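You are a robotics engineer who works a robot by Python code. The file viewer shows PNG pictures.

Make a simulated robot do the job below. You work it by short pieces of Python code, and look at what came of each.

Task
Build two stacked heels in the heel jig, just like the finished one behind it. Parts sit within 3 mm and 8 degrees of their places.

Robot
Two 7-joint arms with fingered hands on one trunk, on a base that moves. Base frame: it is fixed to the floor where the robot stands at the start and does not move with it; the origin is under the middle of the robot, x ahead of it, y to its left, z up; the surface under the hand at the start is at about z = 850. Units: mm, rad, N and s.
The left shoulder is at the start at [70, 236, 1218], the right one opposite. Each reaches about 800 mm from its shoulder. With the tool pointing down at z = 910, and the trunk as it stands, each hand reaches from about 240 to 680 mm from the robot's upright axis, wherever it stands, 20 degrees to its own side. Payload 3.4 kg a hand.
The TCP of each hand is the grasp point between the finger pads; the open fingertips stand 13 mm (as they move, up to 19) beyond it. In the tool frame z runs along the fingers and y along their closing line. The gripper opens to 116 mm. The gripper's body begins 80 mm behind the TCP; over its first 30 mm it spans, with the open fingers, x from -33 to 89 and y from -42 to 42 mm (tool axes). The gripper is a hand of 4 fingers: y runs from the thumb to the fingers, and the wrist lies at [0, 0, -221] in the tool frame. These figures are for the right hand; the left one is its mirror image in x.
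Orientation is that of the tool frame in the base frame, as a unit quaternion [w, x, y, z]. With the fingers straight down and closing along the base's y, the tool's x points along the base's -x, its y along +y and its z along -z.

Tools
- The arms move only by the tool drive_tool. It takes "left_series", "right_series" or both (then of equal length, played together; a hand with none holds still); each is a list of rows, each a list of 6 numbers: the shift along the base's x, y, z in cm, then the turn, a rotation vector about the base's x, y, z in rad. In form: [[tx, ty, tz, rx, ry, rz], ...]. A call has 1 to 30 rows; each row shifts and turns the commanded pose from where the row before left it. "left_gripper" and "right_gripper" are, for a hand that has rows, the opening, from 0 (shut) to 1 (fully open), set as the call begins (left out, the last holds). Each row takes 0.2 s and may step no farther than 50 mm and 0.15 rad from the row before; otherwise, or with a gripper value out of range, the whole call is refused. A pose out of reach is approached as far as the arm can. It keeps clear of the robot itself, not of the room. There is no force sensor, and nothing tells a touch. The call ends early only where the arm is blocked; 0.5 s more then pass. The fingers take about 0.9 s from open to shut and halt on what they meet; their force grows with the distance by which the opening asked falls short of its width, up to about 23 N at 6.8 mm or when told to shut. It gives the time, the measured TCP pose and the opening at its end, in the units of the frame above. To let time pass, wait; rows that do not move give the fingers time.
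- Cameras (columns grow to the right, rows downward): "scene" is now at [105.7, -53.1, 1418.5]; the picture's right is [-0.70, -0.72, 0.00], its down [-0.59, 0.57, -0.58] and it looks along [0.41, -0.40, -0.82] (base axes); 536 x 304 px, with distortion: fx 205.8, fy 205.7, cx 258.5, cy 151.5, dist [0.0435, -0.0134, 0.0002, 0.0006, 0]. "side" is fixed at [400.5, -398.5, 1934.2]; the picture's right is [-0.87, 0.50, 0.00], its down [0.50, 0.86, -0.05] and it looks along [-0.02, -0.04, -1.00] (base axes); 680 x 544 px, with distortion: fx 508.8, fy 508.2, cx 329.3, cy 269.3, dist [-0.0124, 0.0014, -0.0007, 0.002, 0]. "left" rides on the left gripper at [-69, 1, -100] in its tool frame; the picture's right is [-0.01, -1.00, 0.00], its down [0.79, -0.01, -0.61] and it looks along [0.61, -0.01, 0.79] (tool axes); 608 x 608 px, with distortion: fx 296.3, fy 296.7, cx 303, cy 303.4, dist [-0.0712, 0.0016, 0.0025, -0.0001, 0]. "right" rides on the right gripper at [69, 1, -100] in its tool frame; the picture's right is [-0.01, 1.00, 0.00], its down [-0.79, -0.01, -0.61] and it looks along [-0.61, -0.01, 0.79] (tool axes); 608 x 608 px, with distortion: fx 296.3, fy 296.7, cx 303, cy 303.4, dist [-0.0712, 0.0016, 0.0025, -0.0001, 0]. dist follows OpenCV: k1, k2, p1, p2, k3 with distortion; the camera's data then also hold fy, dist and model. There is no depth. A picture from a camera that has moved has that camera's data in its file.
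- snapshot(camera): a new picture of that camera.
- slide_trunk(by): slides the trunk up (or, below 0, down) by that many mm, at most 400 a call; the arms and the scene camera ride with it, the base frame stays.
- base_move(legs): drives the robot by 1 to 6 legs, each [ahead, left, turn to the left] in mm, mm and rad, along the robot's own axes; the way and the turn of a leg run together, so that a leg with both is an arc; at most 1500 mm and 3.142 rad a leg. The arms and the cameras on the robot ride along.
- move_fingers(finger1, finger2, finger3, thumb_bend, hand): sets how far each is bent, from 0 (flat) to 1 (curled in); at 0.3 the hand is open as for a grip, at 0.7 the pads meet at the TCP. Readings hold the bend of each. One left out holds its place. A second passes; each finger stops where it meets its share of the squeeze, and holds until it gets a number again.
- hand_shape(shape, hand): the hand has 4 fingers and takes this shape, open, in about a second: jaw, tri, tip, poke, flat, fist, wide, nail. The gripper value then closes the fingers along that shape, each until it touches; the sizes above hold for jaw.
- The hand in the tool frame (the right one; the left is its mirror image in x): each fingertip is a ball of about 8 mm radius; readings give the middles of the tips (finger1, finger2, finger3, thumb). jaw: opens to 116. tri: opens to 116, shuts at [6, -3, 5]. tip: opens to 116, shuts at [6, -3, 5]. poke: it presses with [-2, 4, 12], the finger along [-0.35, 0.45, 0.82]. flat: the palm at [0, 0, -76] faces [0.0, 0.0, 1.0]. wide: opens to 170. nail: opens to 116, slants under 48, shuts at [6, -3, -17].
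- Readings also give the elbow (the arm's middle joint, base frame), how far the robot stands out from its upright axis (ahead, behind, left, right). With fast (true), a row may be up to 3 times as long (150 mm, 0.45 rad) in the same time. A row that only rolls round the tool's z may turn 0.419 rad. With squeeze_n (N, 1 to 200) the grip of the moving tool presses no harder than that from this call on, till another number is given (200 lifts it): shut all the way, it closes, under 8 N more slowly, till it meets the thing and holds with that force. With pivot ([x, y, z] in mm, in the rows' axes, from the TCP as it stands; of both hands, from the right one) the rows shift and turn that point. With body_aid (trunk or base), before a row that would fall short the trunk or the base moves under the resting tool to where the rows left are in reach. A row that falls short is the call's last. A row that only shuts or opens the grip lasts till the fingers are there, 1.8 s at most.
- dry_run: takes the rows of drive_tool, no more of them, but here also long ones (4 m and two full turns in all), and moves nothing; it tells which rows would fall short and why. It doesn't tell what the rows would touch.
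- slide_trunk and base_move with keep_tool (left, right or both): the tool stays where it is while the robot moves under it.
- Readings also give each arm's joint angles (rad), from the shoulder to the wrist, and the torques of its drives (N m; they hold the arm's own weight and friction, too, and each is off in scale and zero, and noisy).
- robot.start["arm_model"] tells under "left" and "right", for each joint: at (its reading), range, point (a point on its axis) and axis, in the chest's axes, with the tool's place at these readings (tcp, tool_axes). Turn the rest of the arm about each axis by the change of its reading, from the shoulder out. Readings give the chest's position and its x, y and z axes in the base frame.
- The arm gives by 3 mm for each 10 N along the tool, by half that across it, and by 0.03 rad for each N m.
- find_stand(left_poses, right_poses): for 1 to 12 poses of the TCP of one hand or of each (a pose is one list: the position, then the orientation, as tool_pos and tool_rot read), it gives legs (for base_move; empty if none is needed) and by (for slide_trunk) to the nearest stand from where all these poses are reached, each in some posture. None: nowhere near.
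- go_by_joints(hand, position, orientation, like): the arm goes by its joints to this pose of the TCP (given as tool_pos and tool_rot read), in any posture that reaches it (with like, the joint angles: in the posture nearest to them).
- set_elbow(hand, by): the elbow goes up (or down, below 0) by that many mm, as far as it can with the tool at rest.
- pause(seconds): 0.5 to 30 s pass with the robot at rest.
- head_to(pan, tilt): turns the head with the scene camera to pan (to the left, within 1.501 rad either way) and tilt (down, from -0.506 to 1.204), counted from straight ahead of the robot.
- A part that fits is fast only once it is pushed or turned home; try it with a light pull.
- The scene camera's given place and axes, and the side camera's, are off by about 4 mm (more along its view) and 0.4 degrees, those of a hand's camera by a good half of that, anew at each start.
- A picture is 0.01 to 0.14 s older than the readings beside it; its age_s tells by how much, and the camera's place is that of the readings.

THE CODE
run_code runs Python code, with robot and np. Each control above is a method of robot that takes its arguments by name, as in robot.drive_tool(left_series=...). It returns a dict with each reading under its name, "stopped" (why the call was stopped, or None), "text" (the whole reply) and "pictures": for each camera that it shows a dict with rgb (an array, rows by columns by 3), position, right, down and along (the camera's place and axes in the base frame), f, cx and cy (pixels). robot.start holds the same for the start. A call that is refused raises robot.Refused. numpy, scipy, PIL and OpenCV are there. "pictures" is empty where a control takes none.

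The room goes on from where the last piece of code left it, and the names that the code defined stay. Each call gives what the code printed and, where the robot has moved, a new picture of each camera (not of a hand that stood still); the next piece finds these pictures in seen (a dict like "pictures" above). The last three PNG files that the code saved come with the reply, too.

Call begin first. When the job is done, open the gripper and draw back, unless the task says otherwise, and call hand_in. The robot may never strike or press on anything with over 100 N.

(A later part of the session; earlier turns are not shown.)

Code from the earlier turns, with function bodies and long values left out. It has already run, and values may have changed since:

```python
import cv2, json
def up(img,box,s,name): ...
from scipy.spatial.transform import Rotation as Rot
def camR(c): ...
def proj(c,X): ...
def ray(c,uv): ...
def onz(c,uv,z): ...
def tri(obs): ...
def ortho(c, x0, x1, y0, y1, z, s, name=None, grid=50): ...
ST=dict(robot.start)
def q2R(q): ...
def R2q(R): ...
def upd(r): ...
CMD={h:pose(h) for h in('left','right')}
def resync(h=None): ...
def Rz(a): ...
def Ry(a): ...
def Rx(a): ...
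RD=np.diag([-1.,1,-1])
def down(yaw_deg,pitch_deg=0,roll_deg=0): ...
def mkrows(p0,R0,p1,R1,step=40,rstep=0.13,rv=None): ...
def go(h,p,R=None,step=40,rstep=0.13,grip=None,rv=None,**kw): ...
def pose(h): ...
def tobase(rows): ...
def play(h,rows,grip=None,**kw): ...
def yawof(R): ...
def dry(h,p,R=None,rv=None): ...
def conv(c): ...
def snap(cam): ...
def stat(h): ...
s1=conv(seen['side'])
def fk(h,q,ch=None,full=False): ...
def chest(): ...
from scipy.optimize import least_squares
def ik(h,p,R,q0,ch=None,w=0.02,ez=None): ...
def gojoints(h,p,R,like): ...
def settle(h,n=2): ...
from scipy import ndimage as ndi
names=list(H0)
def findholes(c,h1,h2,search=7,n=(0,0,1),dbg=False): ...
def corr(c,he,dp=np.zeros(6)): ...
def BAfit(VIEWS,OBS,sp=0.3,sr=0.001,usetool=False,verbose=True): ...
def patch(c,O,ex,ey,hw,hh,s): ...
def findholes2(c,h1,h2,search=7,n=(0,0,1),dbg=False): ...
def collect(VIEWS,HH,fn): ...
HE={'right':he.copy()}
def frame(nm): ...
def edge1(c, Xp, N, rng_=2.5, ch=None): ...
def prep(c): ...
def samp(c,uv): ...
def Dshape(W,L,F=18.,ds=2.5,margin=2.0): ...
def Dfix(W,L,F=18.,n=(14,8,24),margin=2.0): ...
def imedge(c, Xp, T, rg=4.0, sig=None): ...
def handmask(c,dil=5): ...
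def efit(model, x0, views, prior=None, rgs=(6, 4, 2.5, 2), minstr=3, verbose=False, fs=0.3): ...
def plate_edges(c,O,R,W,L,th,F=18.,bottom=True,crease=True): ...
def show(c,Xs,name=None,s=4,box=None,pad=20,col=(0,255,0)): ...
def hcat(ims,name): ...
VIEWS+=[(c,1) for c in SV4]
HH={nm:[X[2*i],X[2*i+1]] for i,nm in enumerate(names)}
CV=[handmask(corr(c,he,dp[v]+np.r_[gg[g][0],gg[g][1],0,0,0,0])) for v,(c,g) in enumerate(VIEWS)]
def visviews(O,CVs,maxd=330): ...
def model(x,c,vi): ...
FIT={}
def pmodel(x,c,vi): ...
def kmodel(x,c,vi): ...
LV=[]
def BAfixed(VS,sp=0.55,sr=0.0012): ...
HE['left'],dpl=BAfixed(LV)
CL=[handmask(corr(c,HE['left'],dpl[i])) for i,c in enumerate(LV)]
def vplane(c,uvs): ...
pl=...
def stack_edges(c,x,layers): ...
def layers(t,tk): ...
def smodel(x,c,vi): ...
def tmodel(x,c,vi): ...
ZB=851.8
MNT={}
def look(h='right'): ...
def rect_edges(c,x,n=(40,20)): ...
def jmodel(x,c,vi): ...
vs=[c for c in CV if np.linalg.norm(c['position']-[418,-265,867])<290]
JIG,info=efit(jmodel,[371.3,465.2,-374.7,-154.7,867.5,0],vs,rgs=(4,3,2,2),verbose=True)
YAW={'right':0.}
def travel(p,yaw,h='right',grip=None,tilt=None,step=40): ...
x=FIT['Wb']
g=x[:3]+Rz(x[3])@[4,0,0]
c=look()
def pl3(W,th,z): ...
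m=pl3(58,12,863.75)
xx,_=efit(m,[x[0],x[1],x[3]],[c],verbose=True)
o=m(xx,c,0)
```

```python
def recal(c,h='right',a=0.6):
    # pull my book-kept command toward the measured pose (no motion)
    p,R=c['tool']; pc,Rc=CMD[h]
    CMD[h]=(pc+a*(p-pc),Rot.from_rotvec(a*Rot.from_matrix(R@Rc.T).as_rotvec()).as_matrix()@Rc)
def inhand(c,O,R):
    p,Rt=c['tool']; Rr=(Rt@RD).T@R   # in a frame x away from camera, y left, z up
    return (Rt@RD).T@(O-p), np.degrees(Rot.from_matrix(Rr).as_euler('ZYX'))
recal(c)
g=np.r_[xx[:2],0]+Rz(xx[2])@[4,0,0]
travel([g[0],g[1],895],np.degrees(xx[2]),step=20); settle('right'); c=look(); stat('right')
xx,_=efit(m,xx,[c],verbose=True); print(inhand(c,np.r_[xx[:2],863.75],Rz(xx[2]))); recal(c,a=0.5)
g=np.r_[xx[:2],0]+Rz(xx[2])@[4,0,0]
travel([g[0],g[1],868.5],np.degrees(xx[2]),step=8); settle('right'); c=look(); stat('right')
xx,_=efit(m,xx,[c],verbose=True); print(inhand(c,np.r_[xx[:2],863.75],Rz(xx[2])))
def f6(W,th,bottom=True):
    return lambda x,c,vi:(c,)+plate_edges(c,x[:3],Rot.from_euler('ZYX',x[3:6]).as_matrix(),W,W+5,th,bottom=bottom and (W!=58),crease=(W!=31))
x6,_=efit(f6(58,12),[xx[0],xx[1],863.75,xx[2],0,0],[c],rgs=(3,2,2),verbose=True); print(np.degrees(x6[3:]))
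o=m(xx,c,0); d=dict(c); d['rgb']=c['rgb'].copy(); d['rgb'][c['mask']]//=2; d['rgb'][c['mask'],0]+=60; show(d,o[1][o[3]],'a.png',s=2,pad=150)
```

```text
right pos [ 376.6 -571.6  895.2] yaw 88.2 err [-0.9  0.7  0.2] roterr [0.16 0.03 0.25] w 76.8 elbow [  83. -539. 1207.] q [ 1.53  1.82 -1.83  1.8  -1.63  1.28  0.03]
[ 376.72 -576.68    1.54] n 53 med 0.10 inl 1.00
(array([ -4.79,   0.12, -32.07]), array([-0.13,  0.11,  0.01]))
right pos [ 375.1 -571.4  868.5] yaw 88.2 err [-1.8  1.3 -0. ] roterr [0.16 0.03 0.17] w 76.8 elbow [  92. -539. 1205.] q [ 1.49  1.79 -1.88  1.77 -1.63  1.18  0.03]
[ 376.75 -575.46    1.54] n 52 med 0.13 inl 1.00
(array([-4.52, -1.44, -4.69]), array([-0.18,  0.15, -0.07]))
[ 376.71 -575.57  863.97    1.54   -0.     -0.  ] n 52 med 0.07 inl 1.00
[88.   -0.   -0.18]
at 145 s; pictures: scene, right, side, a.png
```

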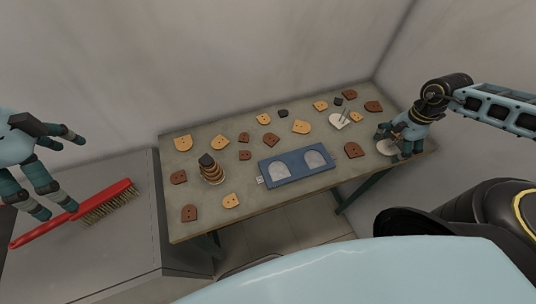

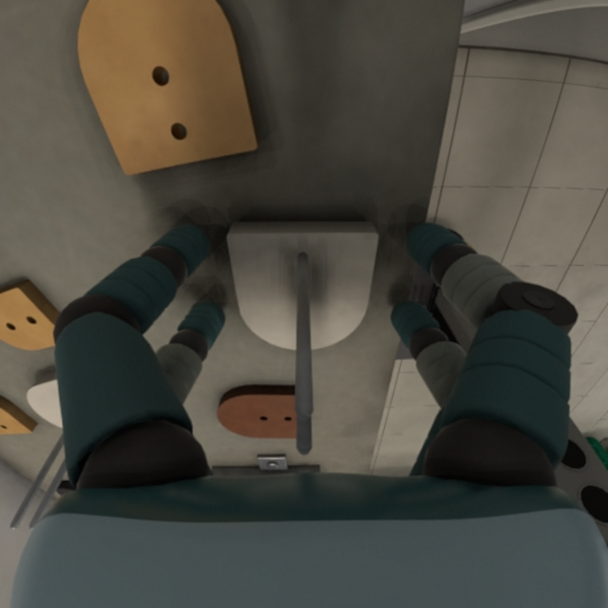

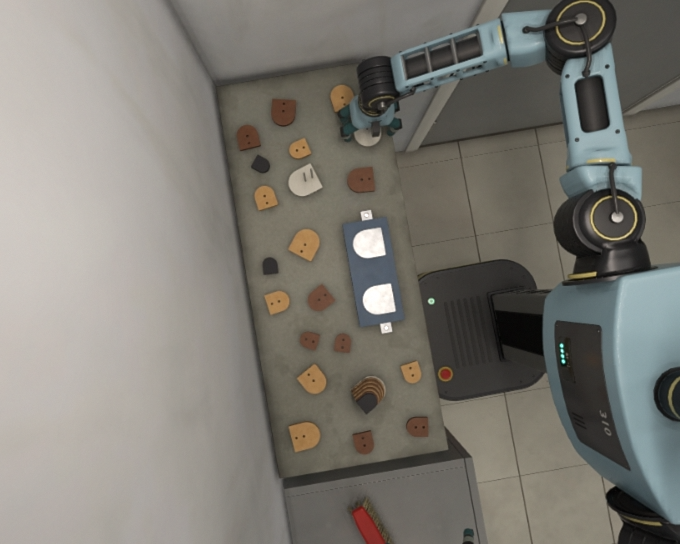

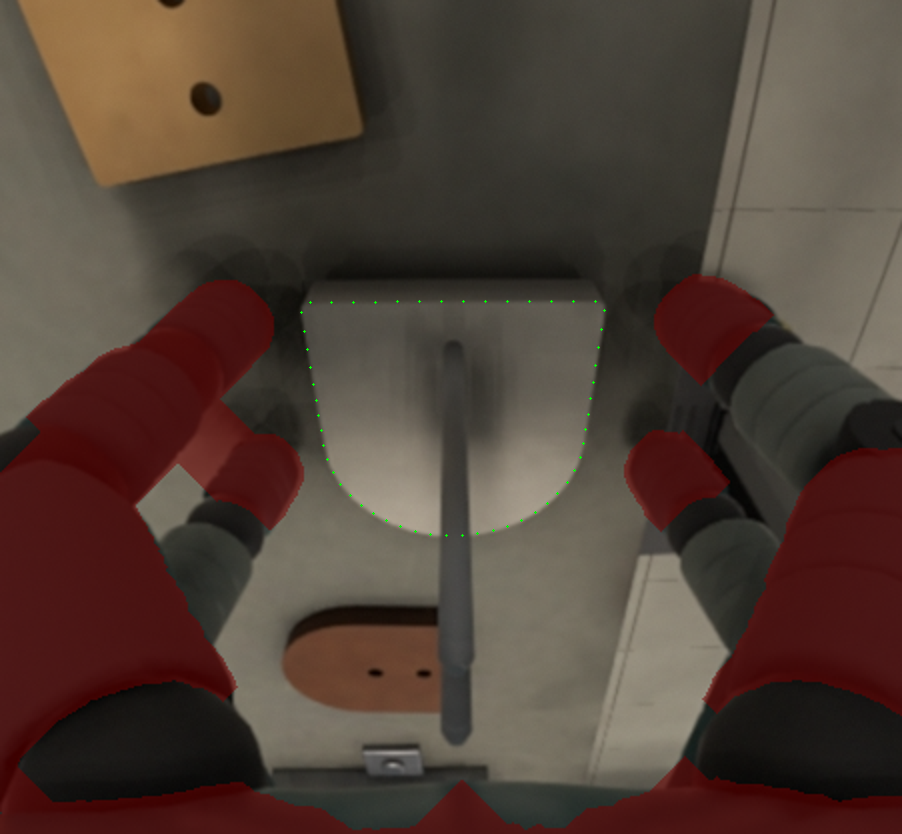

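```python
def nudge(d,rv=(0,0,0),h='right',step=8,grip=None,n0=2,**kw):
    d=np.array(d,float); rv=np.array(rv,float); n=int(max(1,np.ceil(np.linalg.norm(d)/step-1e-6),np.ceil(np.linalg.norm(rv)/0.06)))
    YAW[h]=YAW.get(h,0)+np.degrees(rv[2])
    return play(h,[list(np.r_[d/n/10,rv/n])]*n+[[0]*6]*n0,grip,**kw)
def E(x): return Rot.from_euler('ZYX',x[3:6]).as_matrix()
def fromhand(c,ih):
    p,Rt=c['tool']; Rh=Rt@RD
    return np.r_[p+Rh@ih[0],Rot.from_matrix(Rh@Rot.from_euler('ZYX',ih[1],degrees=True).as_matrix()).as_euler('ZYX')]
def heldfit(c,ih,W,th,rgs=(6,4,2,2),verbose=True):
    x6,info=efit(f6(W,th),fromhand(c,ih),[c],rgs=rgs); ih=inhand(c,x6[:3],E(x6))
    if verbose: print('in hand',ih[0],ih[1],'world',x6[:3],np.degrees(x6[3:]),'n',info['n'],'med %.2f inl %.2f'%(info['med'],info['inl']))
    return ih,x6
nudge(Rz(xx[2])@[-0.3,-1.8,0]); c=look(); ih,x6=heldfit(c,(np.array([-4,0,-4.6]),np.zeros(3)),58,12)
play('right',[[0]*6],grip=0.0,squeeze_n=7); settle('right',3)
print(ST['right_gripper_width'],ST['right_fingertips']); c=look(); ih,x6=heldfit(c,ih,58,12)
nudge([0,0,12],step=4); print(ST['right_gripper_width'],ST['right_fingertips']); c=look(); ih,x6=heldfit(c,ih,58,12)
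```

```text
in hand [-4.61  0.89 -3.7 ] [-0.23  0.12 -0.2 ] world [ 376.88 -576.58  864.37] [87.93  0.01 -0.15] n 53 med 0.07 inl 1.00
52.4 [[18.9, 34.7, 5.7], [-18.6, 34.1, 5.1], [-19.0, -33.9, 4.9], [19.6, -33.4, 5.0]]
in hand [-4.69  1.15 -3.76] [-0.83  0.16 -0.3 ] world [ 376.61 -576.9   864.56] [87.31  0.13 -0.23] n 37 med 0.07 inl 0.97
52.4 [[18.9, 34.7, 5.7], [-18.6, 34.1, 5.1], [-19.0, -33.9, 4.9], [19.6, -33.4, 5.0]]
in hand [-4.59  1.2  -4.19] [-0.47 -0.44 -0.92] world [ 376.89 -576.69  875.84] [87.76 -0.56 -0.9 ] n 36 med 0.10 inl 0.94
at 149 s; pictures: scene, right, side
```

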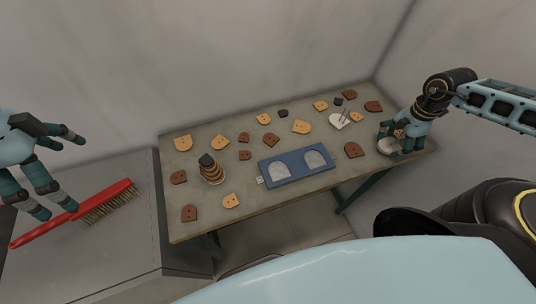

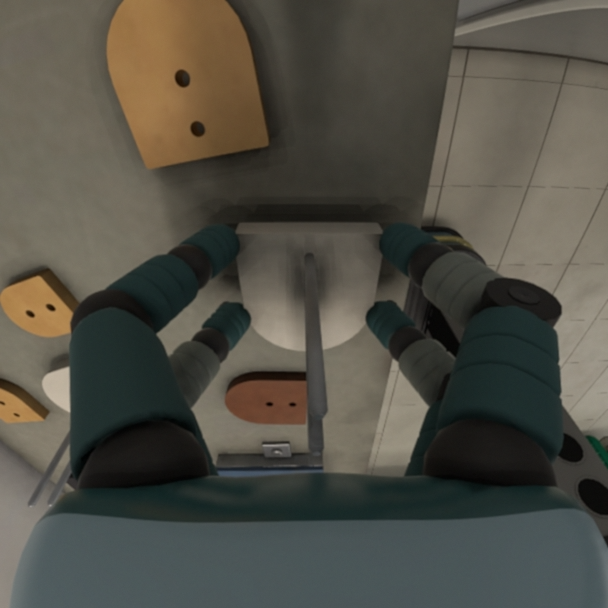

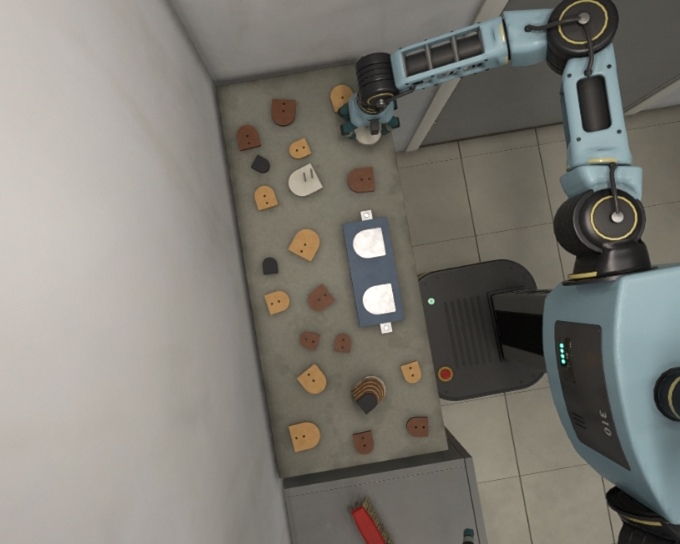

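```python
p=CMD['right'][0].copy(); travel([p[0],p[1],950],YAW['right'],step=20)
travel([408.5,-325.8,950],0.3,step=25); travel([408.5,-325.8,900],0.3,step=15); settle('right'); stat('right')
def addmask(c,Xs,dil=4,key='mask'):
    uv=proj(c,Xs); hull=cv2.convexHull(uv.astype(np.int32)); m=np.zeros(c['rgb'].shape[:2],np.uint8); cv2.fillConvexPoly(m,hull,1)
    c[key]=c[key]|(ndi.binary_dilation(m>0,iterations=dil) if dil else m>0)
def solid(O,R,W,th):
    P_,_=Dfix(W,W+5,margin=0); Xp=O+P_@R.T; return np.r_[Xp,Xp-th*R[:,2]]
def fingermask(c):
    p,R=c['tool']; m=np.zeros(c['rgb'].shape[:2],np.uint8)
    for t in c['tips']:
        sg=np.sign(t[1]); ch=[t,np.array([t[0],0.45*t[1]+sg*26,-22]),np.array([t[0],0.3*t[1]+sg*32,-48]),np.array([t[0],sg*30,-78])]
        for a,b,r in zip(ch[:-1],ch[1:],(10,13,15)):
            for s_ in np.linspace(0,1,6):
                X_=p+R@(a+(b-a)*s_); uv=proj(c,X_); dist=(X_-c['position'])@c['along']
                cv2.circle(m,(int(uv[0]),int(uv[1])),int((r if s_>0 or r>10 else 9)*296/dist),1,-1)
    m[465:]=1
    return m>0
POCK={'R':FIT['PR'],'L':FIT['PL']}; EMPTY={'R':True,'L':True}; STACK={}
def locate(c,held=None,verbose=True,extra=None):
    d=dict(c); prep(c); d['f32']=c['f32']; d['mask']=c['mask']|fingermask(c)
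    if held is not None: addmask(d,solid(*held),5)
    for k,(xs,n) in STACK.items():
        addmask(d,np.r_[solid(xs[:3],Rz(xs[3]),58,9),solid(xs[:3]+[0,0,8*n],Rz(xs[3]),58-3*n,8)],4)
        for sg in(-8,8):
            o=xs[:3]+Rz(xs[3])@[sg,0,0]; addmask(d,np.array([o+[a,b,z] for a in(-2,2) for b in(-2,2) for z in(0,70)]),3)
    def model(x,c_,vi):
        cc=corr(d,np.zeros(6),x); parts=[rect_edges(cc,JIG)]+[pmodel(POCK[k],cc,0)[1:] for k in POCK if EMPTY[k]]
        return (cc,)+tuple(np.concatenate([p_[i] for p_ in parts]) for i in range(3))
    x,info=efit(model,np.zeros(6),[d],prior=lambda x:np.r_[x[:3]/0.5,x[3:]/0.001]*0.6,rgs=(4,2.5,2),minstr=2)
    cc=corr(c,np.zeros(6),x); p,R=c['tool']; dR=Rot.from_rotvec(x[3:]).as_matrix()
    cc['tool']=(cc['position']+dR@(p-c['position']),dR@R); cc['dbg']=(d,model(x,None,0),info)
    if verbose: print('loc',x[:3],np.degrees(x[3:]),'n',info['n'],'med %.2f inl %.2f'%(info['med'],info['inl']))
    return cc
def showloc(cc,name='a.png',more=None,s=2,box=(0,60,608,470)):
    d,o,info=cc['dbg']; e=dict(cc); e['rgb']=cc['rgb'].copy(); e['rgb'][d['mask'],2]=np.minimum(255,e['rgb'][d['mask'],2].astype(int)+40)
    Xs=o[1][info['M'][0][2]]
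    return show(e,Xs if more is None else np.r_[Xs,more],name,s=s,box=box)
c=look(); ih,x6=heldfit(c,ih,58,12)
cc=locate(c,(x6[:3],E(x6),58,12)); xw=fromhand(cc,ih); print(xw[:3],np.degrees(xw[3:]),POCK['R'])
showloc(cc);
```

```text
right pos [ 408.7 -326.5  900.4] yaw 0.5 err [ 0.2 -0.7  0.4] roterr [0.43 0.2  0.18] w 52.2 elbow [ 199. -533. 1203.] q [ 1.43  1.4  -1.77  2.24 -1.8   1.32  2.44]
in hand [-5.24  1.21 -4.57] [-0.9  -0.12 -0.98] world [ 403.57 -324.99  895.53] [-0.42  0.02 -0.61] n 36 med 0.08 inl 0.89
loc [-0.15  0.79 -0.04] [ 0.03  0.   -0.01] n 67 med 0.11 inl 0.99
[ 403.42 -324.15  895.49] [-0.42  0.02 -0.58] [ 404.13 -324.58  867.49   -0.     59.36   64.12    2.88]
at 156 s; pictures: scene, right, side, a.png
```

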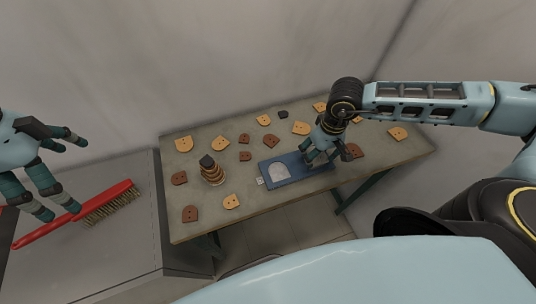

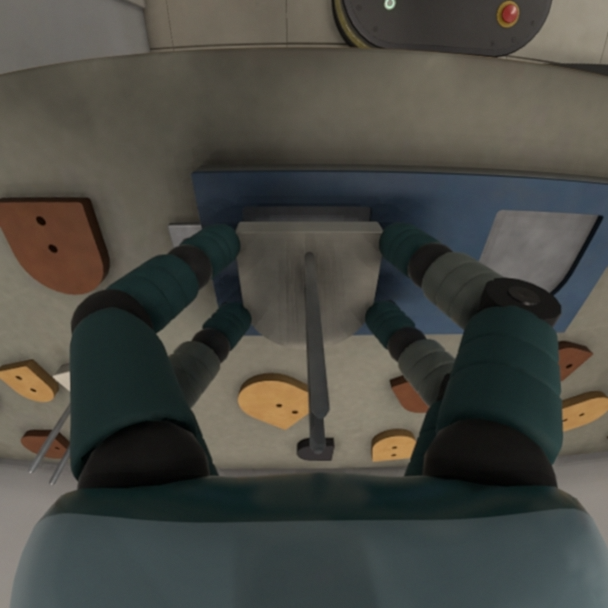

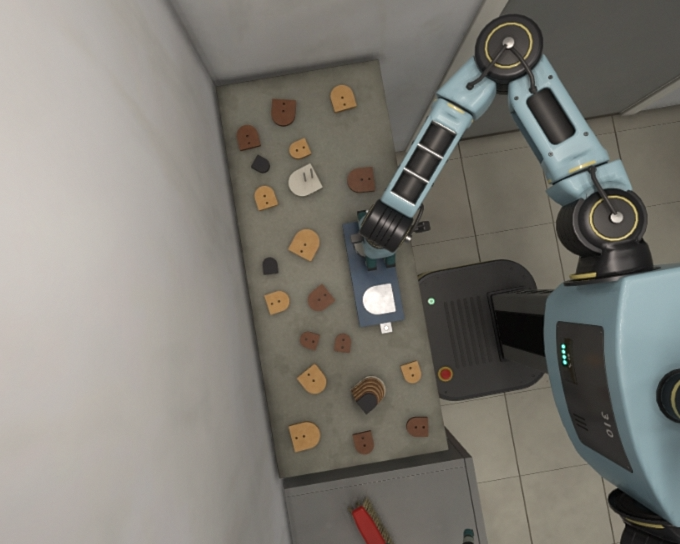

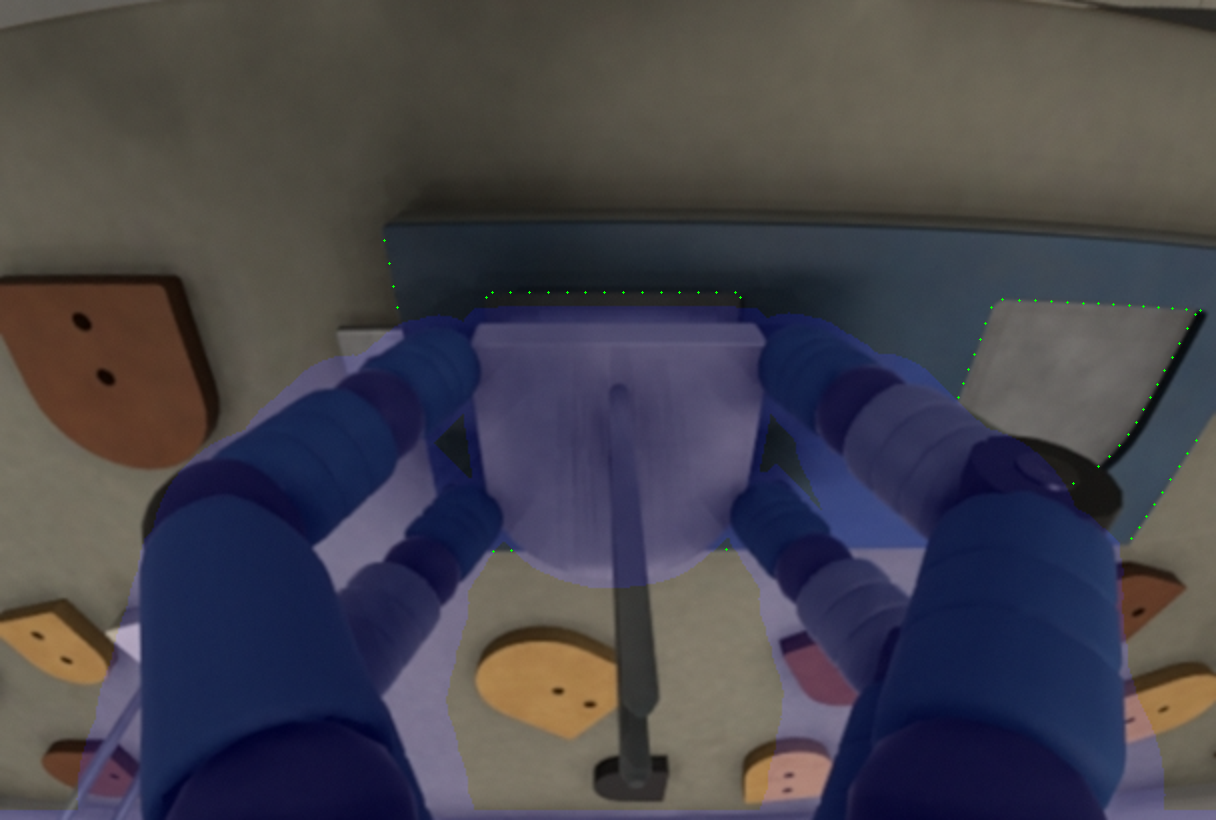

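```python
def measure(ih,W,th,verbose=True):
    c=look(); ih,x6=heldfit(c,ih,W,th,rgs=(4,2,2),verbose=False)
    cc=locate(c,(x6[:3],E(x6),W,th),verbose=False); xw=fromhand(cc,ih)
    if verbose: print('ih',ih[0],ih[1],'| world',xw[:3],np.degrees(xw[3:]),'| loc n',cc['dbg'][2]['n'],'inl %.2f'%cc['dbg'][2]['inl'],(cc['position']-c['position']))
    return ih,xw,cc
def steer(xw,cc,tgt,yaw,gain=1.0,rgain=1.0,step=4):
    # move so that the held part (pose xw) comes to tgt, level, at yaw (rad)
    rv=Rot.from_matrix(Rz(yaw)@E(xw).T).as_rotvec()*rgain; p=cc['tool'][0]
    d=np.array(tgt,float)-(p+Rot.from_rotvec(rv).as_matrix()@(xw[:3]-p)); d[:2]*=gain
    nudge(d,rv,step=step)
T_=POCK['R']; tx=[T_[0]-0.1,T_[1]]
steer(xw,cc,tx+[881.5],T_[3])
for i in range(3):
    ih,xw,cc=measure(ih,58,12)
    if np.hypot(xw[0]-tx[0],xw[1]-tx[1])<0.3 and abs(xw[3]-T_[3])<0.006: break
    steer(xw,cc,tx+[881.5],T_[3],0.8,0.7)
showloc(cc);
```

```text
ih [-5.09  1.22 -4.56] [-0.78 -0.14 -1.1 ] | world [ 403.81 -325.4   881.15] [-0.3  -0.   -0.17] | loc n 51 inl 0.96 [-0.23 -0.79 -0.06]
ih [-5.11  1.21 -4.55] [-0.81 -0.16 -1.08] | world [ 404.78 -325.26  881.5 ] [-0.33 -0.08 -0.2 ] | loc n 47 inl 0.96 [-0.39 -0.5   0.2 ]
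ih [-5.09  1.23 -4.56] [-0.74 -0.12 -1.16] | world [ 403.57 -324.72  881.78] [-0.33 -0.28 -0.3 ] | loc n 49 inl 1.00 [ 0.08 -0.02  0.17]
at 160 s; pictures: scene, right, side, a.png
```

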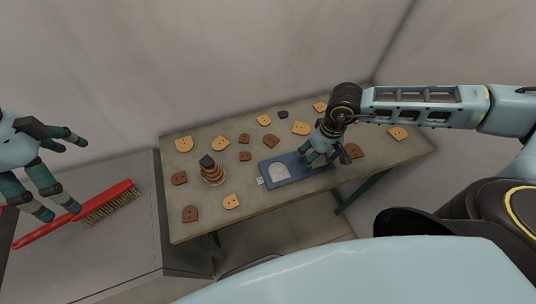

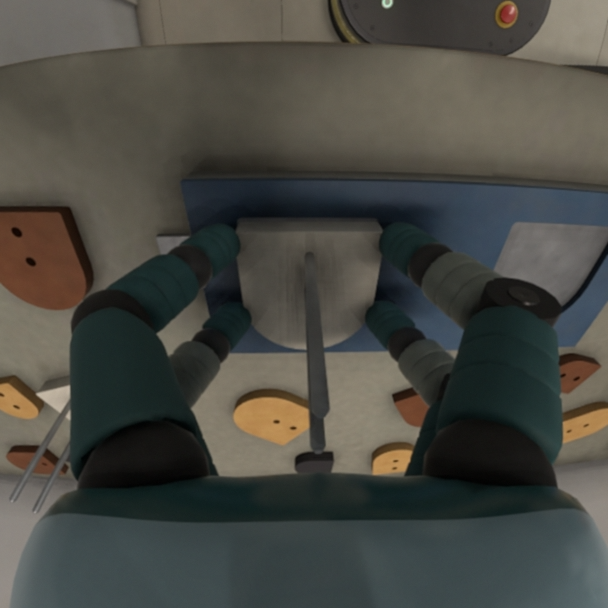

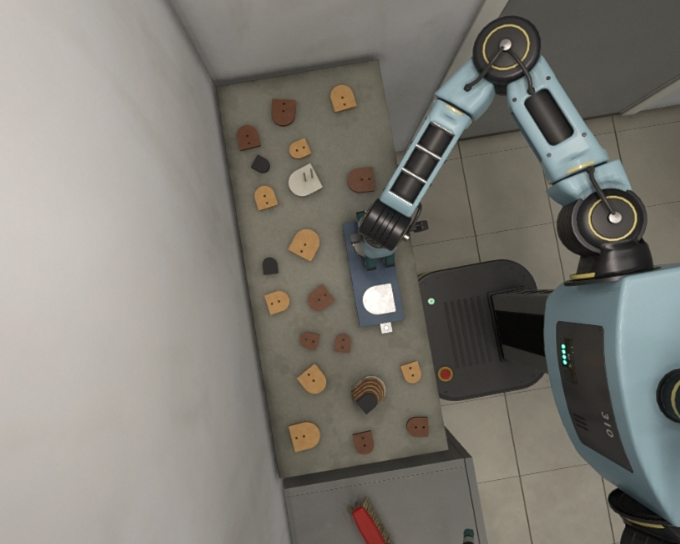

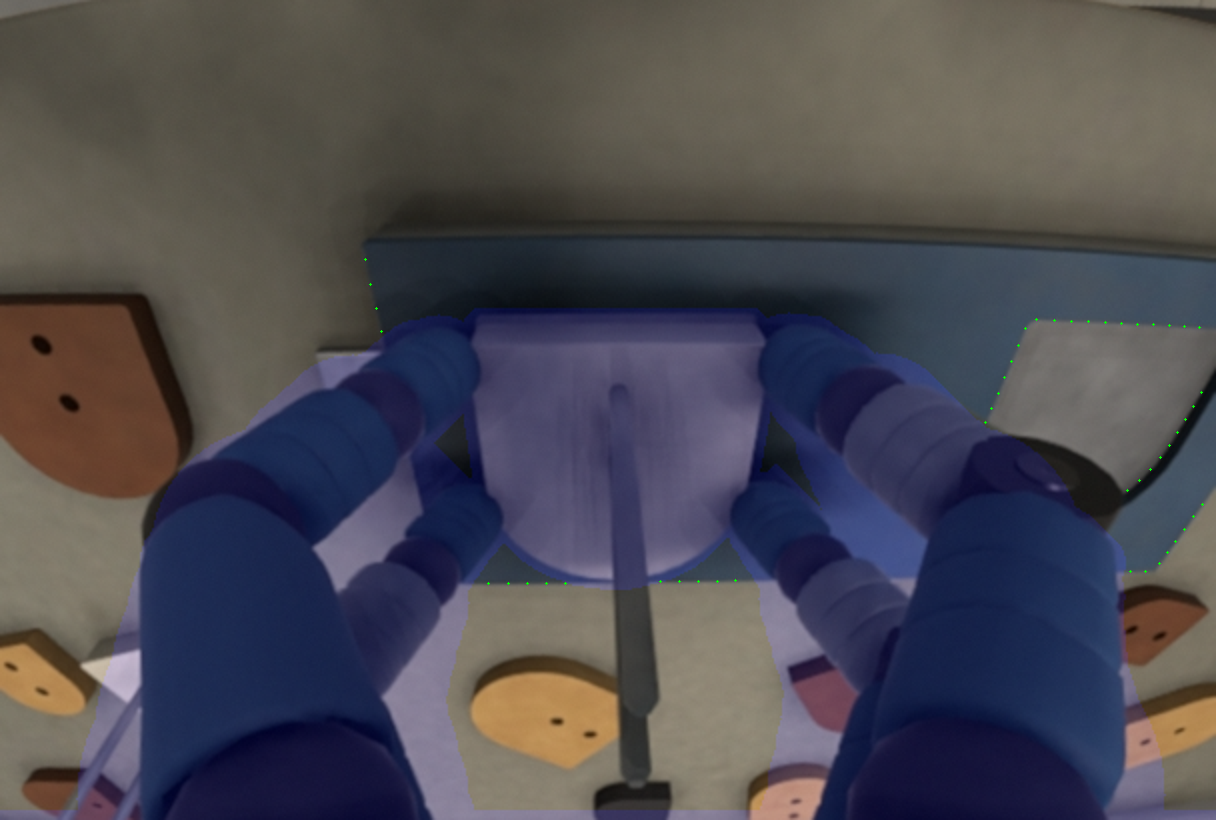

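```python
ih,xw,cc=measure(ih,58,12)
for i in range(4):
    e=np.array(tx)-xw[:2]
    nudge([0.5*e[0],0.5*e[1],-1.4]); ih,xw,cc=measure(ih,58,12)
    if xw[2]<877: break
```

```text
ih [-5.13  1.2  -4.54] [-0.85 -0.17 -1.01] | world [ 403.43 -324.58  881.17] [ 0.03 -0.21  0.26] | loc n 52 inl 0.98 [-0.08  0.8  -0.06]
ih [-5.08  1.2  -4.61] [-0.9  -0.35 -1.03] | world [ 404.88 -324.83  879.55] [-0.04 -0.33  0.22] | loc n 53 inl 0.94 [0.02 0.32 0.  ]
ih [-5.08  1.2  -4.56] [-0.85 -0.05 -1.04] | world [ 403.66 -324.25  877.88] [-0.05 -0.01  0.21] | loc n 53 inl 0.98 [-0.74  0.52 -0.4 ]
ih [-5.07  1.2  -4.6 ] [-0.87 -0.07 -1.  ] | world [ 403.83 -324.07  877.22] [-0.07 -0.03  0.25] | loc n 50 inl 0.96 [-0.64  0.57 -0.52]
ih [-5.02  1.21 -4.48] [-0.76 -0.21 -1.29] | world [ 403.98 -324.    876.27] [ 0.09 -0.12 -0.09] | loc n 51 inl 0.98 [-0.25 -0.53  0.23]
at 163 s; pictures: scene, right, side
```

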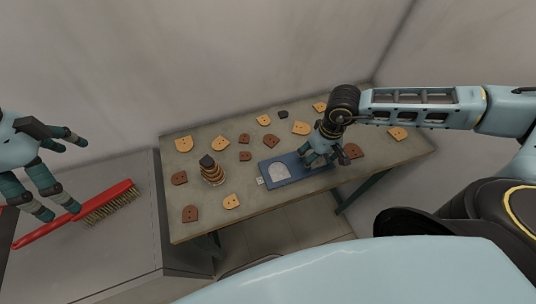

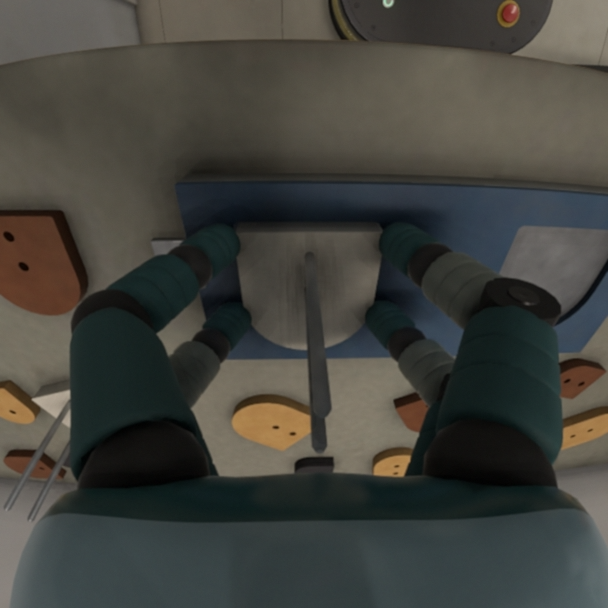

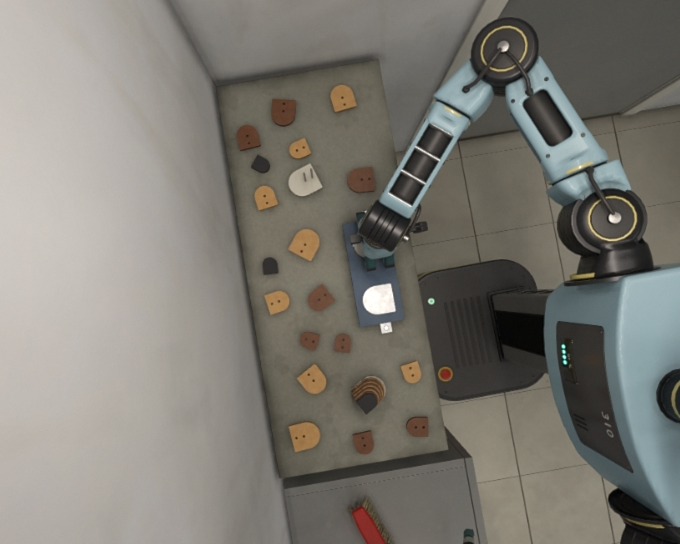

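```python
nudge([0,0,-0.3]); play('right',[[0]*6],grip=68/116); settle('right',2)
ih,xw,cc=measure(ih,58,12)
nudge([0,0,30],step=10); 
STACK['R']=(np.r_[xw[:3],xw[3]],0); EMPTY['R']=False
def pin_edges(c,O,R,z0=4,z1=64,n=14,r=1.7):
    Xs=[];Ts=[]
    for sg in(-8,8):
        A=O+R@np.array([sg,0,0.])+np.linspace(z0,z1,n)[:,None]*R[:,2]
        e=np.cross(R[:,2],A-c['position']); e/=np.linalg.norm(e,axis=1,keepdims=True)
        Xs+=[A+r*e,A-r*e]; Ts+=[np.tile(R[:,2],(n,1))]*2
    return np.concatenate(Xs),np.concatenate(Ts)
for dz in(0,70):
    if dz: nudge([0,0,dz],step=20)
    c=look(); cc=locate(c); x6,_=efit(f6(58,12),xw,[cc],rgs=(4,2,2),verbose=True); print(np.degrees(x6[3:]))
```

```text
ih [-5.85  1.19 -3.86] [-0.77 -0.2  -1.45] | world [ 403.82 -324.1   876.22] [ 0.01 -0.23 -0.25] | loc n 48 inl 0.98 [-0.03 -0.22  0.23]
loc [-0.52 -0.37  1.01] [ 0.01 -0.01  0.09] n 64 med 0.07 inl 0.98
[ 404.02 -323.98  876.46    0.      0.     -0.  ] n 52 med 0.06 inl 1.00
[ 0.13  0.14 -0.19]
loc [ 0.33 -0.05 -0.52] [-0.   -0.01  0.03] n 90 med 0.10 inl 1.00
[ 403.87 -323.91  876.95    0.      0.01   -0.01] n 40 med 0.05 inl 0.97
[ 0.24  0.62 -0.45]
at 167 s; pictures: scene, right, side
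```

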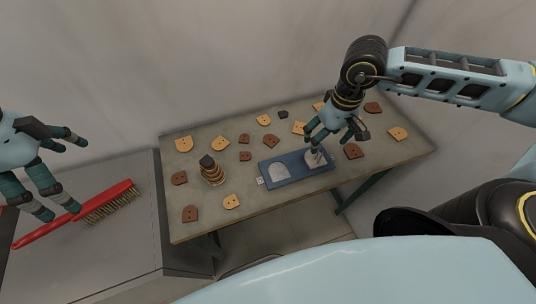

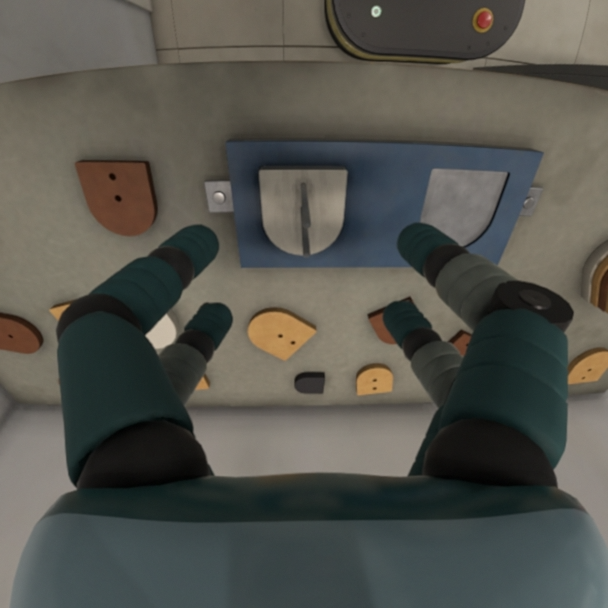

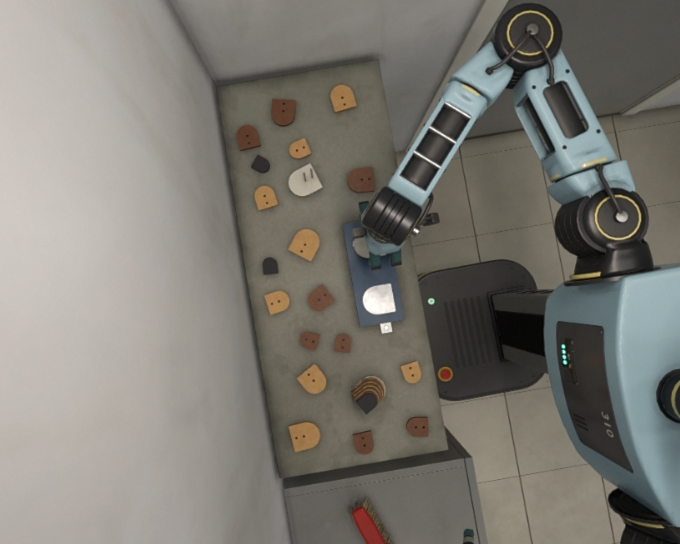

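```python
STACK['R']=(np.array([403.95,-323.98,876.4,0.002]),0)
PARTS={}
for nm in names:
    O,ex,ey=frame(nm); PARTS[nm]=dict(x=np.r_[O[:2],np.arctan2(ex[1],ex[0])],W=58-3*int(nm[1]),th=8.)
for nm in('Ka','Kb'): PARTS[nm]=dict(x=FIT[nm][[0,1,3]].copy(),W=31,th=9.)
PARTS['Wa']=dict(x=FIT['Wa'][[0,1,3]].copy(),W=58,th=12.)
def sdfD(q,W):
    r=W/2; xc=-13+r
    if q[0]>xc: return np.hypot(q[0]-xc,q[1])-r
    dx=-18-q[0]; dy=abs(q[1])-r
    return np.hypot(max(dx,0),max(dy,0))+min(max(dx,dy),0)
def clearance(nm,g,yaw,op):
    out={}
    for sx in(19,-19):
        for sy in(1,-1):
            t=np.array(g[:2])+(Rz(np.radians(yaw))@[sx,sy*(op/2+8),0])[:2]
            for k,pp in PARTS.items():
                q=Rz(-pp['x'][2])[:2,:2]@(t-pp['x'][:2]); out[k]=min(out.get(k,99),sdfD(q,pp['W'])-8)
            dx=abs(t[0]-417.8)-47.5; dy=abs(t[1]+264.8)-110; out['jig']=min(out.get('jig',99),np.hypot(max(dx,0),max(dy,0))-8)
            q=Rz(-FIT['S'][3])[:2,:2]@(t-FIT['S'][:2]); out['S']=min(out.get('S',99),sdfD(q,58)-8)
    return {k:round(float(v),1) for k,v in out.items() if v<12}
def partfit(c,nm,rgs=(8,5,3,2)):
    pp=PARTS[nm]; m=pl3(pp['W'],pp['th'],ZB+pp['th']); x,info=efit(m,pp['x'],[c],rgs=rgs); return x,info,m
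def approach(nm,off,rel,op,zg,zh=975):
    """off: grasp centre in the part frame; rel: hand yaw minus part yaw (deg)"""
    pp=PARTS[nm]; x=pp['x']; zt=ZB+pp['th']
    def tg(x): return np.r_[x[:2],0]+Rz(x[2])@[off[0],off[1],0]
    y0=np.degrees(x[2])+rel; yaw=(y0+45)%360-45; dy=yaw-np.degrees(x[2])
    g=tg(x); print(nm,'yaw %.0f'%yaw,'clear',clearance(nm,g,yaw,op))
    p=CMD['right'][0]
    if p[2]<zh-1: travel([p[0],p[1],zh],YAW['right'],step=25)
    travel([g[0],g[1],zh],yaw,grip=op/116,step=35); settle('right')
    c=look(); xn,info,m=partfit(c,nm); recal(c,a=0.4)
    print(' hover',xn[:2]-x[:2],'%.1f'%np.degrees(xn[2]-x[2]),'n',info['n'],'inl %.2f'%info['inl'])
    if info['inl']<0.7 or info['n']<20 or np.linalg.norm(xn[:2]-x[:2])>4:
        o=m(xn,c,0); show(c,o[1][o[3]],'a.png',s=3,pad=60); raise RuntimeError('part not where expected')
    pp['x']=x=(x+xn)/2; g=tg(x)
    travel([g[0],g[1],zg+14],np.degrees(x[2])+dy,step=20); settle('right')
    for zz in(zg+14,zg+2.5):
        c=look(); xn,info,m=partfit(c,nm,(5,3,2)); ih=inhand(c,np.r_[xn[:2],zt],Rz(xn[2]))
        x6,i6=efit(f6(pp['W'],pp['th']),np.r_[xn[:2],zt,xn[2],0,0],[c],prior=lambda x:np.r_[(x[2]-zt)/0.5,x[4:]/0.002]*0.5,rgs=(2,2)); ih=inhand(c,x6[:3],E(x6))
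        print(' ih',ih[0],ih[1],'tcp z %.1f'%c['tool'][0][2],'n',info['n'],'inl %.2f'%info['inl'])
        p,R=c['tool']; g=tg(np.r_[x6[:2],x6[3]])-Rz(np.radians(yaw))@[0,0.8,0]
        e=g-p; e[2]=(zg+2.5 if zz>zg+5 else zg)-zt+ih[0][2]
        ey=(np.degrees(x6[3])+dy-yawof(R)+180)%360-180
        if zz<zg+5: e[:2]*=0.7; ey*=0.7
        nudge(e,[0,0,np.radians(ey)],step=6)
    pp['x']=np.r_[x6[:2],x6[3]]
    c=look(); x6,i6=efit(f6(pp['W'],pp['th']),np.r_[x6[:2],zt,x6[3],0,0],[c],prior=lambda x:np.r_[(x[2]-zt)/0.5,x[4:]/0.002]*0.5,rgs=(4,2,2)); ih=inhand(c,x6[:3],E(x6))
    print(' ih',ih[0],ih[1],'tcp z %.1f'%c['tool'][0][2],'w',ST['right_gripper_width'])
    return ih,c
ih,c=approach('Wa',(4,1.0),0,65,868.3)
```

```text
Wa yaw 17 clear {'T7b': 1.3, 'Wa': 2.5}
 hover [-0.24 -0.69] -0.1 n 40 inl 0.97
 ih [ -4.85  -1.26 -17.5 ] [ 0.1  -0.08 -0.17] tcp z 881.0 n 52 inl 1.00
 ih [-3.6  -0.42 -7.22] [ 0.15 -0.09 -0.22] tcp z 871.5 n 52 inl 0.90
 ih [-4.51  0.55 -4.5 ] [ 0.14 -0.17 -0.25] tcp z 868.5 w 64.0
at 173 s; pictures: scene, right, side
```

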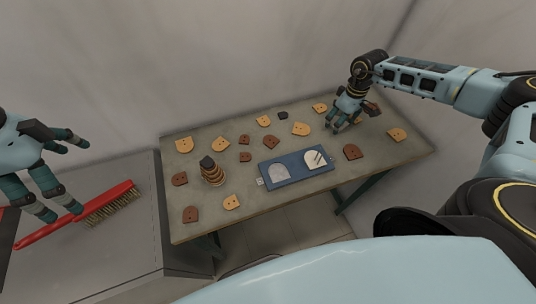

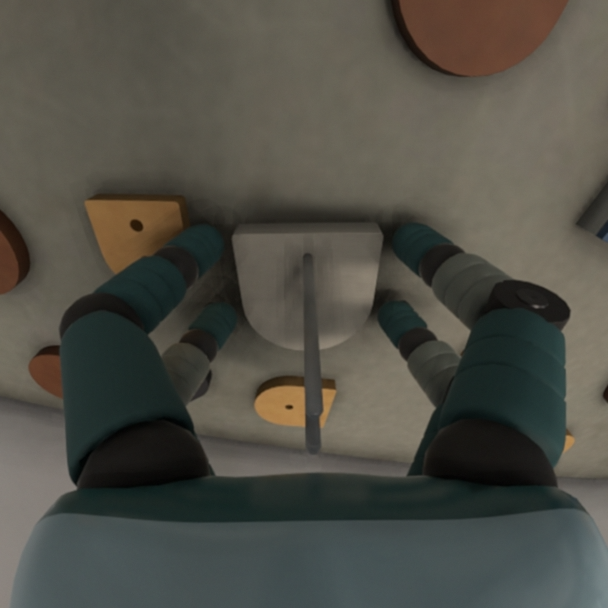

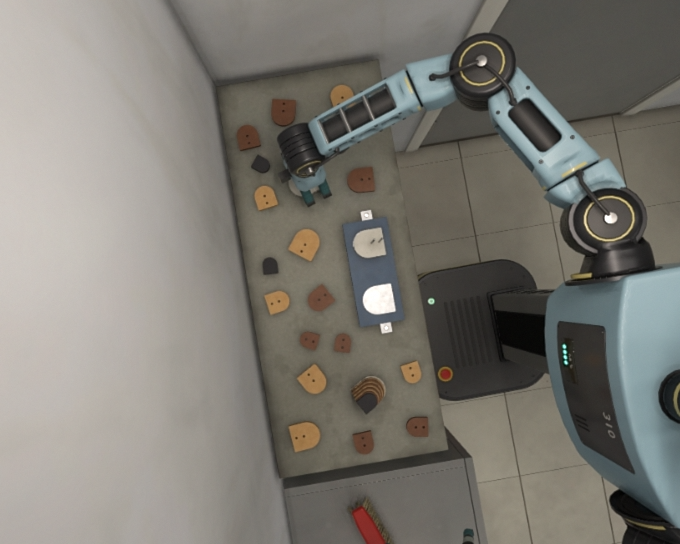

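```python
def grab(nm,ih,sq=7,lift=12):
    pp=PARTS[nm]
    play('right',[[0]*6],grip=0.0,squeeze_n=sq); settle('right',3)
    print('closed',ST['right_gripper_width'],ST['right_fingertips']); c=look(); ih,x6=heldfit(c,ih,pp['W'],pp['th'])
    nudge([0,0,lift],step=4); c=look(); ih,x6=heldfit(c,ih,pp['W'],pp['th'])
    return ih,x6,c
def tcp_for(ih,O,pyaw,near):
    """hand position, yaw, tilt that put the held part level at O with yaw pyaw"""
    Rr=Rot.from_euler('ZYX',ih[1],degrees=True).as_matrix(); Rh=Rz(pyaw)@Rr.T
    y=yawof(Rh@RD); y=near+(y-near+180)%360-180
    return np.array(O,float)-Rh@ih[0], y, Rot.from_matrix(Rh@Rz(np.radians(y)).T).as_rotvec()
ih,x6,c=grab('Wa',ih); assert x6[2]>872
del PARTS['Wa']
T_=POCK['L']; tx=[T_[0]-0.1,T_[1]]
p=CMD['right'][0].copy(); travel([p[0],p[1],985],YAW['right'],step=20)
p,y,tl=tcp_for(ih,tx+[890],T_[3],0)
travel([p[0],p[1],985],y,step=30,tilt=tl); travel(p,y,step=18,tilt=tl); settle('right'); stat('right')
ih,xw,cc=measure(ih,58,12)
steer(xw,cc,tx+[882],T_[3])
ih,xw,cc=measure(ih,58,12); print(tx)
```

```text
closed 52.0 [[18.8, 35.3, 4.6], [-18.6, 34.0, 4.5], [-18.8, -33.9, 3.6], [18.9, -34.5, 3.6]]
in hand [-4.57  1.24 -4.72] [-0.31 -0.32 -0.45] world [ 516.22 -480.88  863.92] [16.95 -0.17 -0.28] n 35 med 0.07 inl 1.00
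in hand [  8.77   4.71 -16.72] [ 3.59  8.55 -1.99] world [ 528.2  -474.5   864.26] [20.88  8.66 -1.77] n 12 med 0.45 inl 0.58
Traceback (most recent call last):
  File "code35", line 13, in <module>
    ih,x6,c=grab('Wa',ih); assert x6[2]>872
                                  ^^^^^^^^^
AssertionError
at 177 s; pictures: scene, right, side
```

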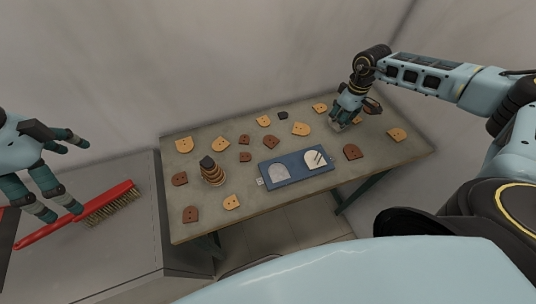

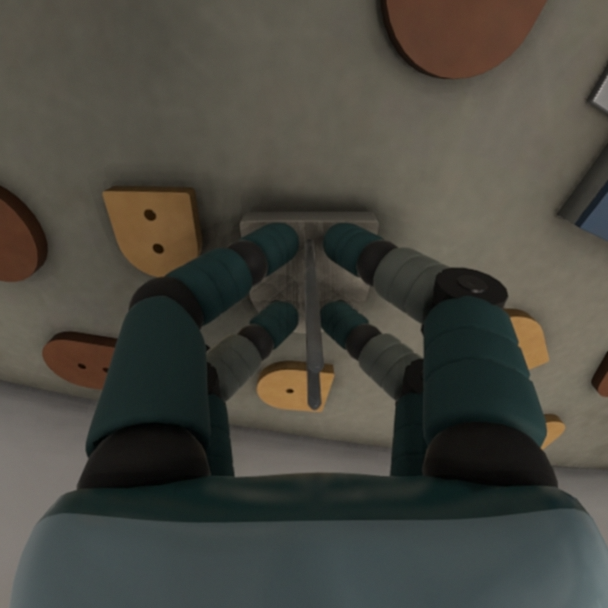

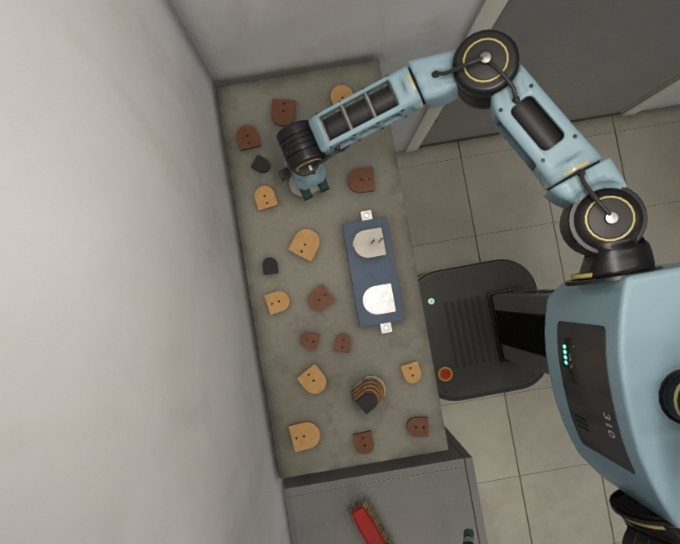

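```python
print(ST['right_gripper_width'],ST['right_fingertips'])
nudge([0,0,8]); play('right',[[0]*6],grip=65/116); settle('right',2)
c=look(); print(ST['right_gripper_width'],ST['right_fingertips'])
x,info,m=partfit(c,'Wa'); print(x,PARTS['Wa']['x'],info['inl'])
def ballsil(c,X_,r=8,n=36):
    d=X_-c['position']; D=np.linalg.norm(d); d/=D; a=np.cross(d,[0.3,0.2,1]); a/=np.linalg.norm(a); b=np.cross(d,a); t=np.arange(n)*2*np.pi/n
    return X_-d*r*r/D+r*np.sqrt(1-r*r/D/D)*(np.cos(t)[:,None]*a+np.sin(t)[:,None]*b)
p,R=c['tool']; tips=np.array([[19,40.5,5],[-19,40.5,5],[-19,-40.5,5],[19,-40.5,5]])
d=dict(c); d['rgb']=(255*(c['rgb']/255.)**0.6).astype(np.uint8)
show(d,np.concatenate([ballsil(c,p+R@t) for t in tips]),'a.png',s=4,pad=30);
```

```text
12.3 [[18.7, 15.9, 5.3], [-19.1, 14.7, 5.4], [-18.4, -14.5, 5.2], [19.1, -13.8, 4.7]]
64.3 [[19.1, 40.3, 5.0], [-19.3, 40.2, 4.5], [-18.9, -39.5, 5.2], [19.5, -39.3, 5.4]]
[ 517.45 -481.12    0.29] [ 517.13 -481.89    0.3 ] 1.0
at 180 s; pictures: scene, right, side, a.png
```

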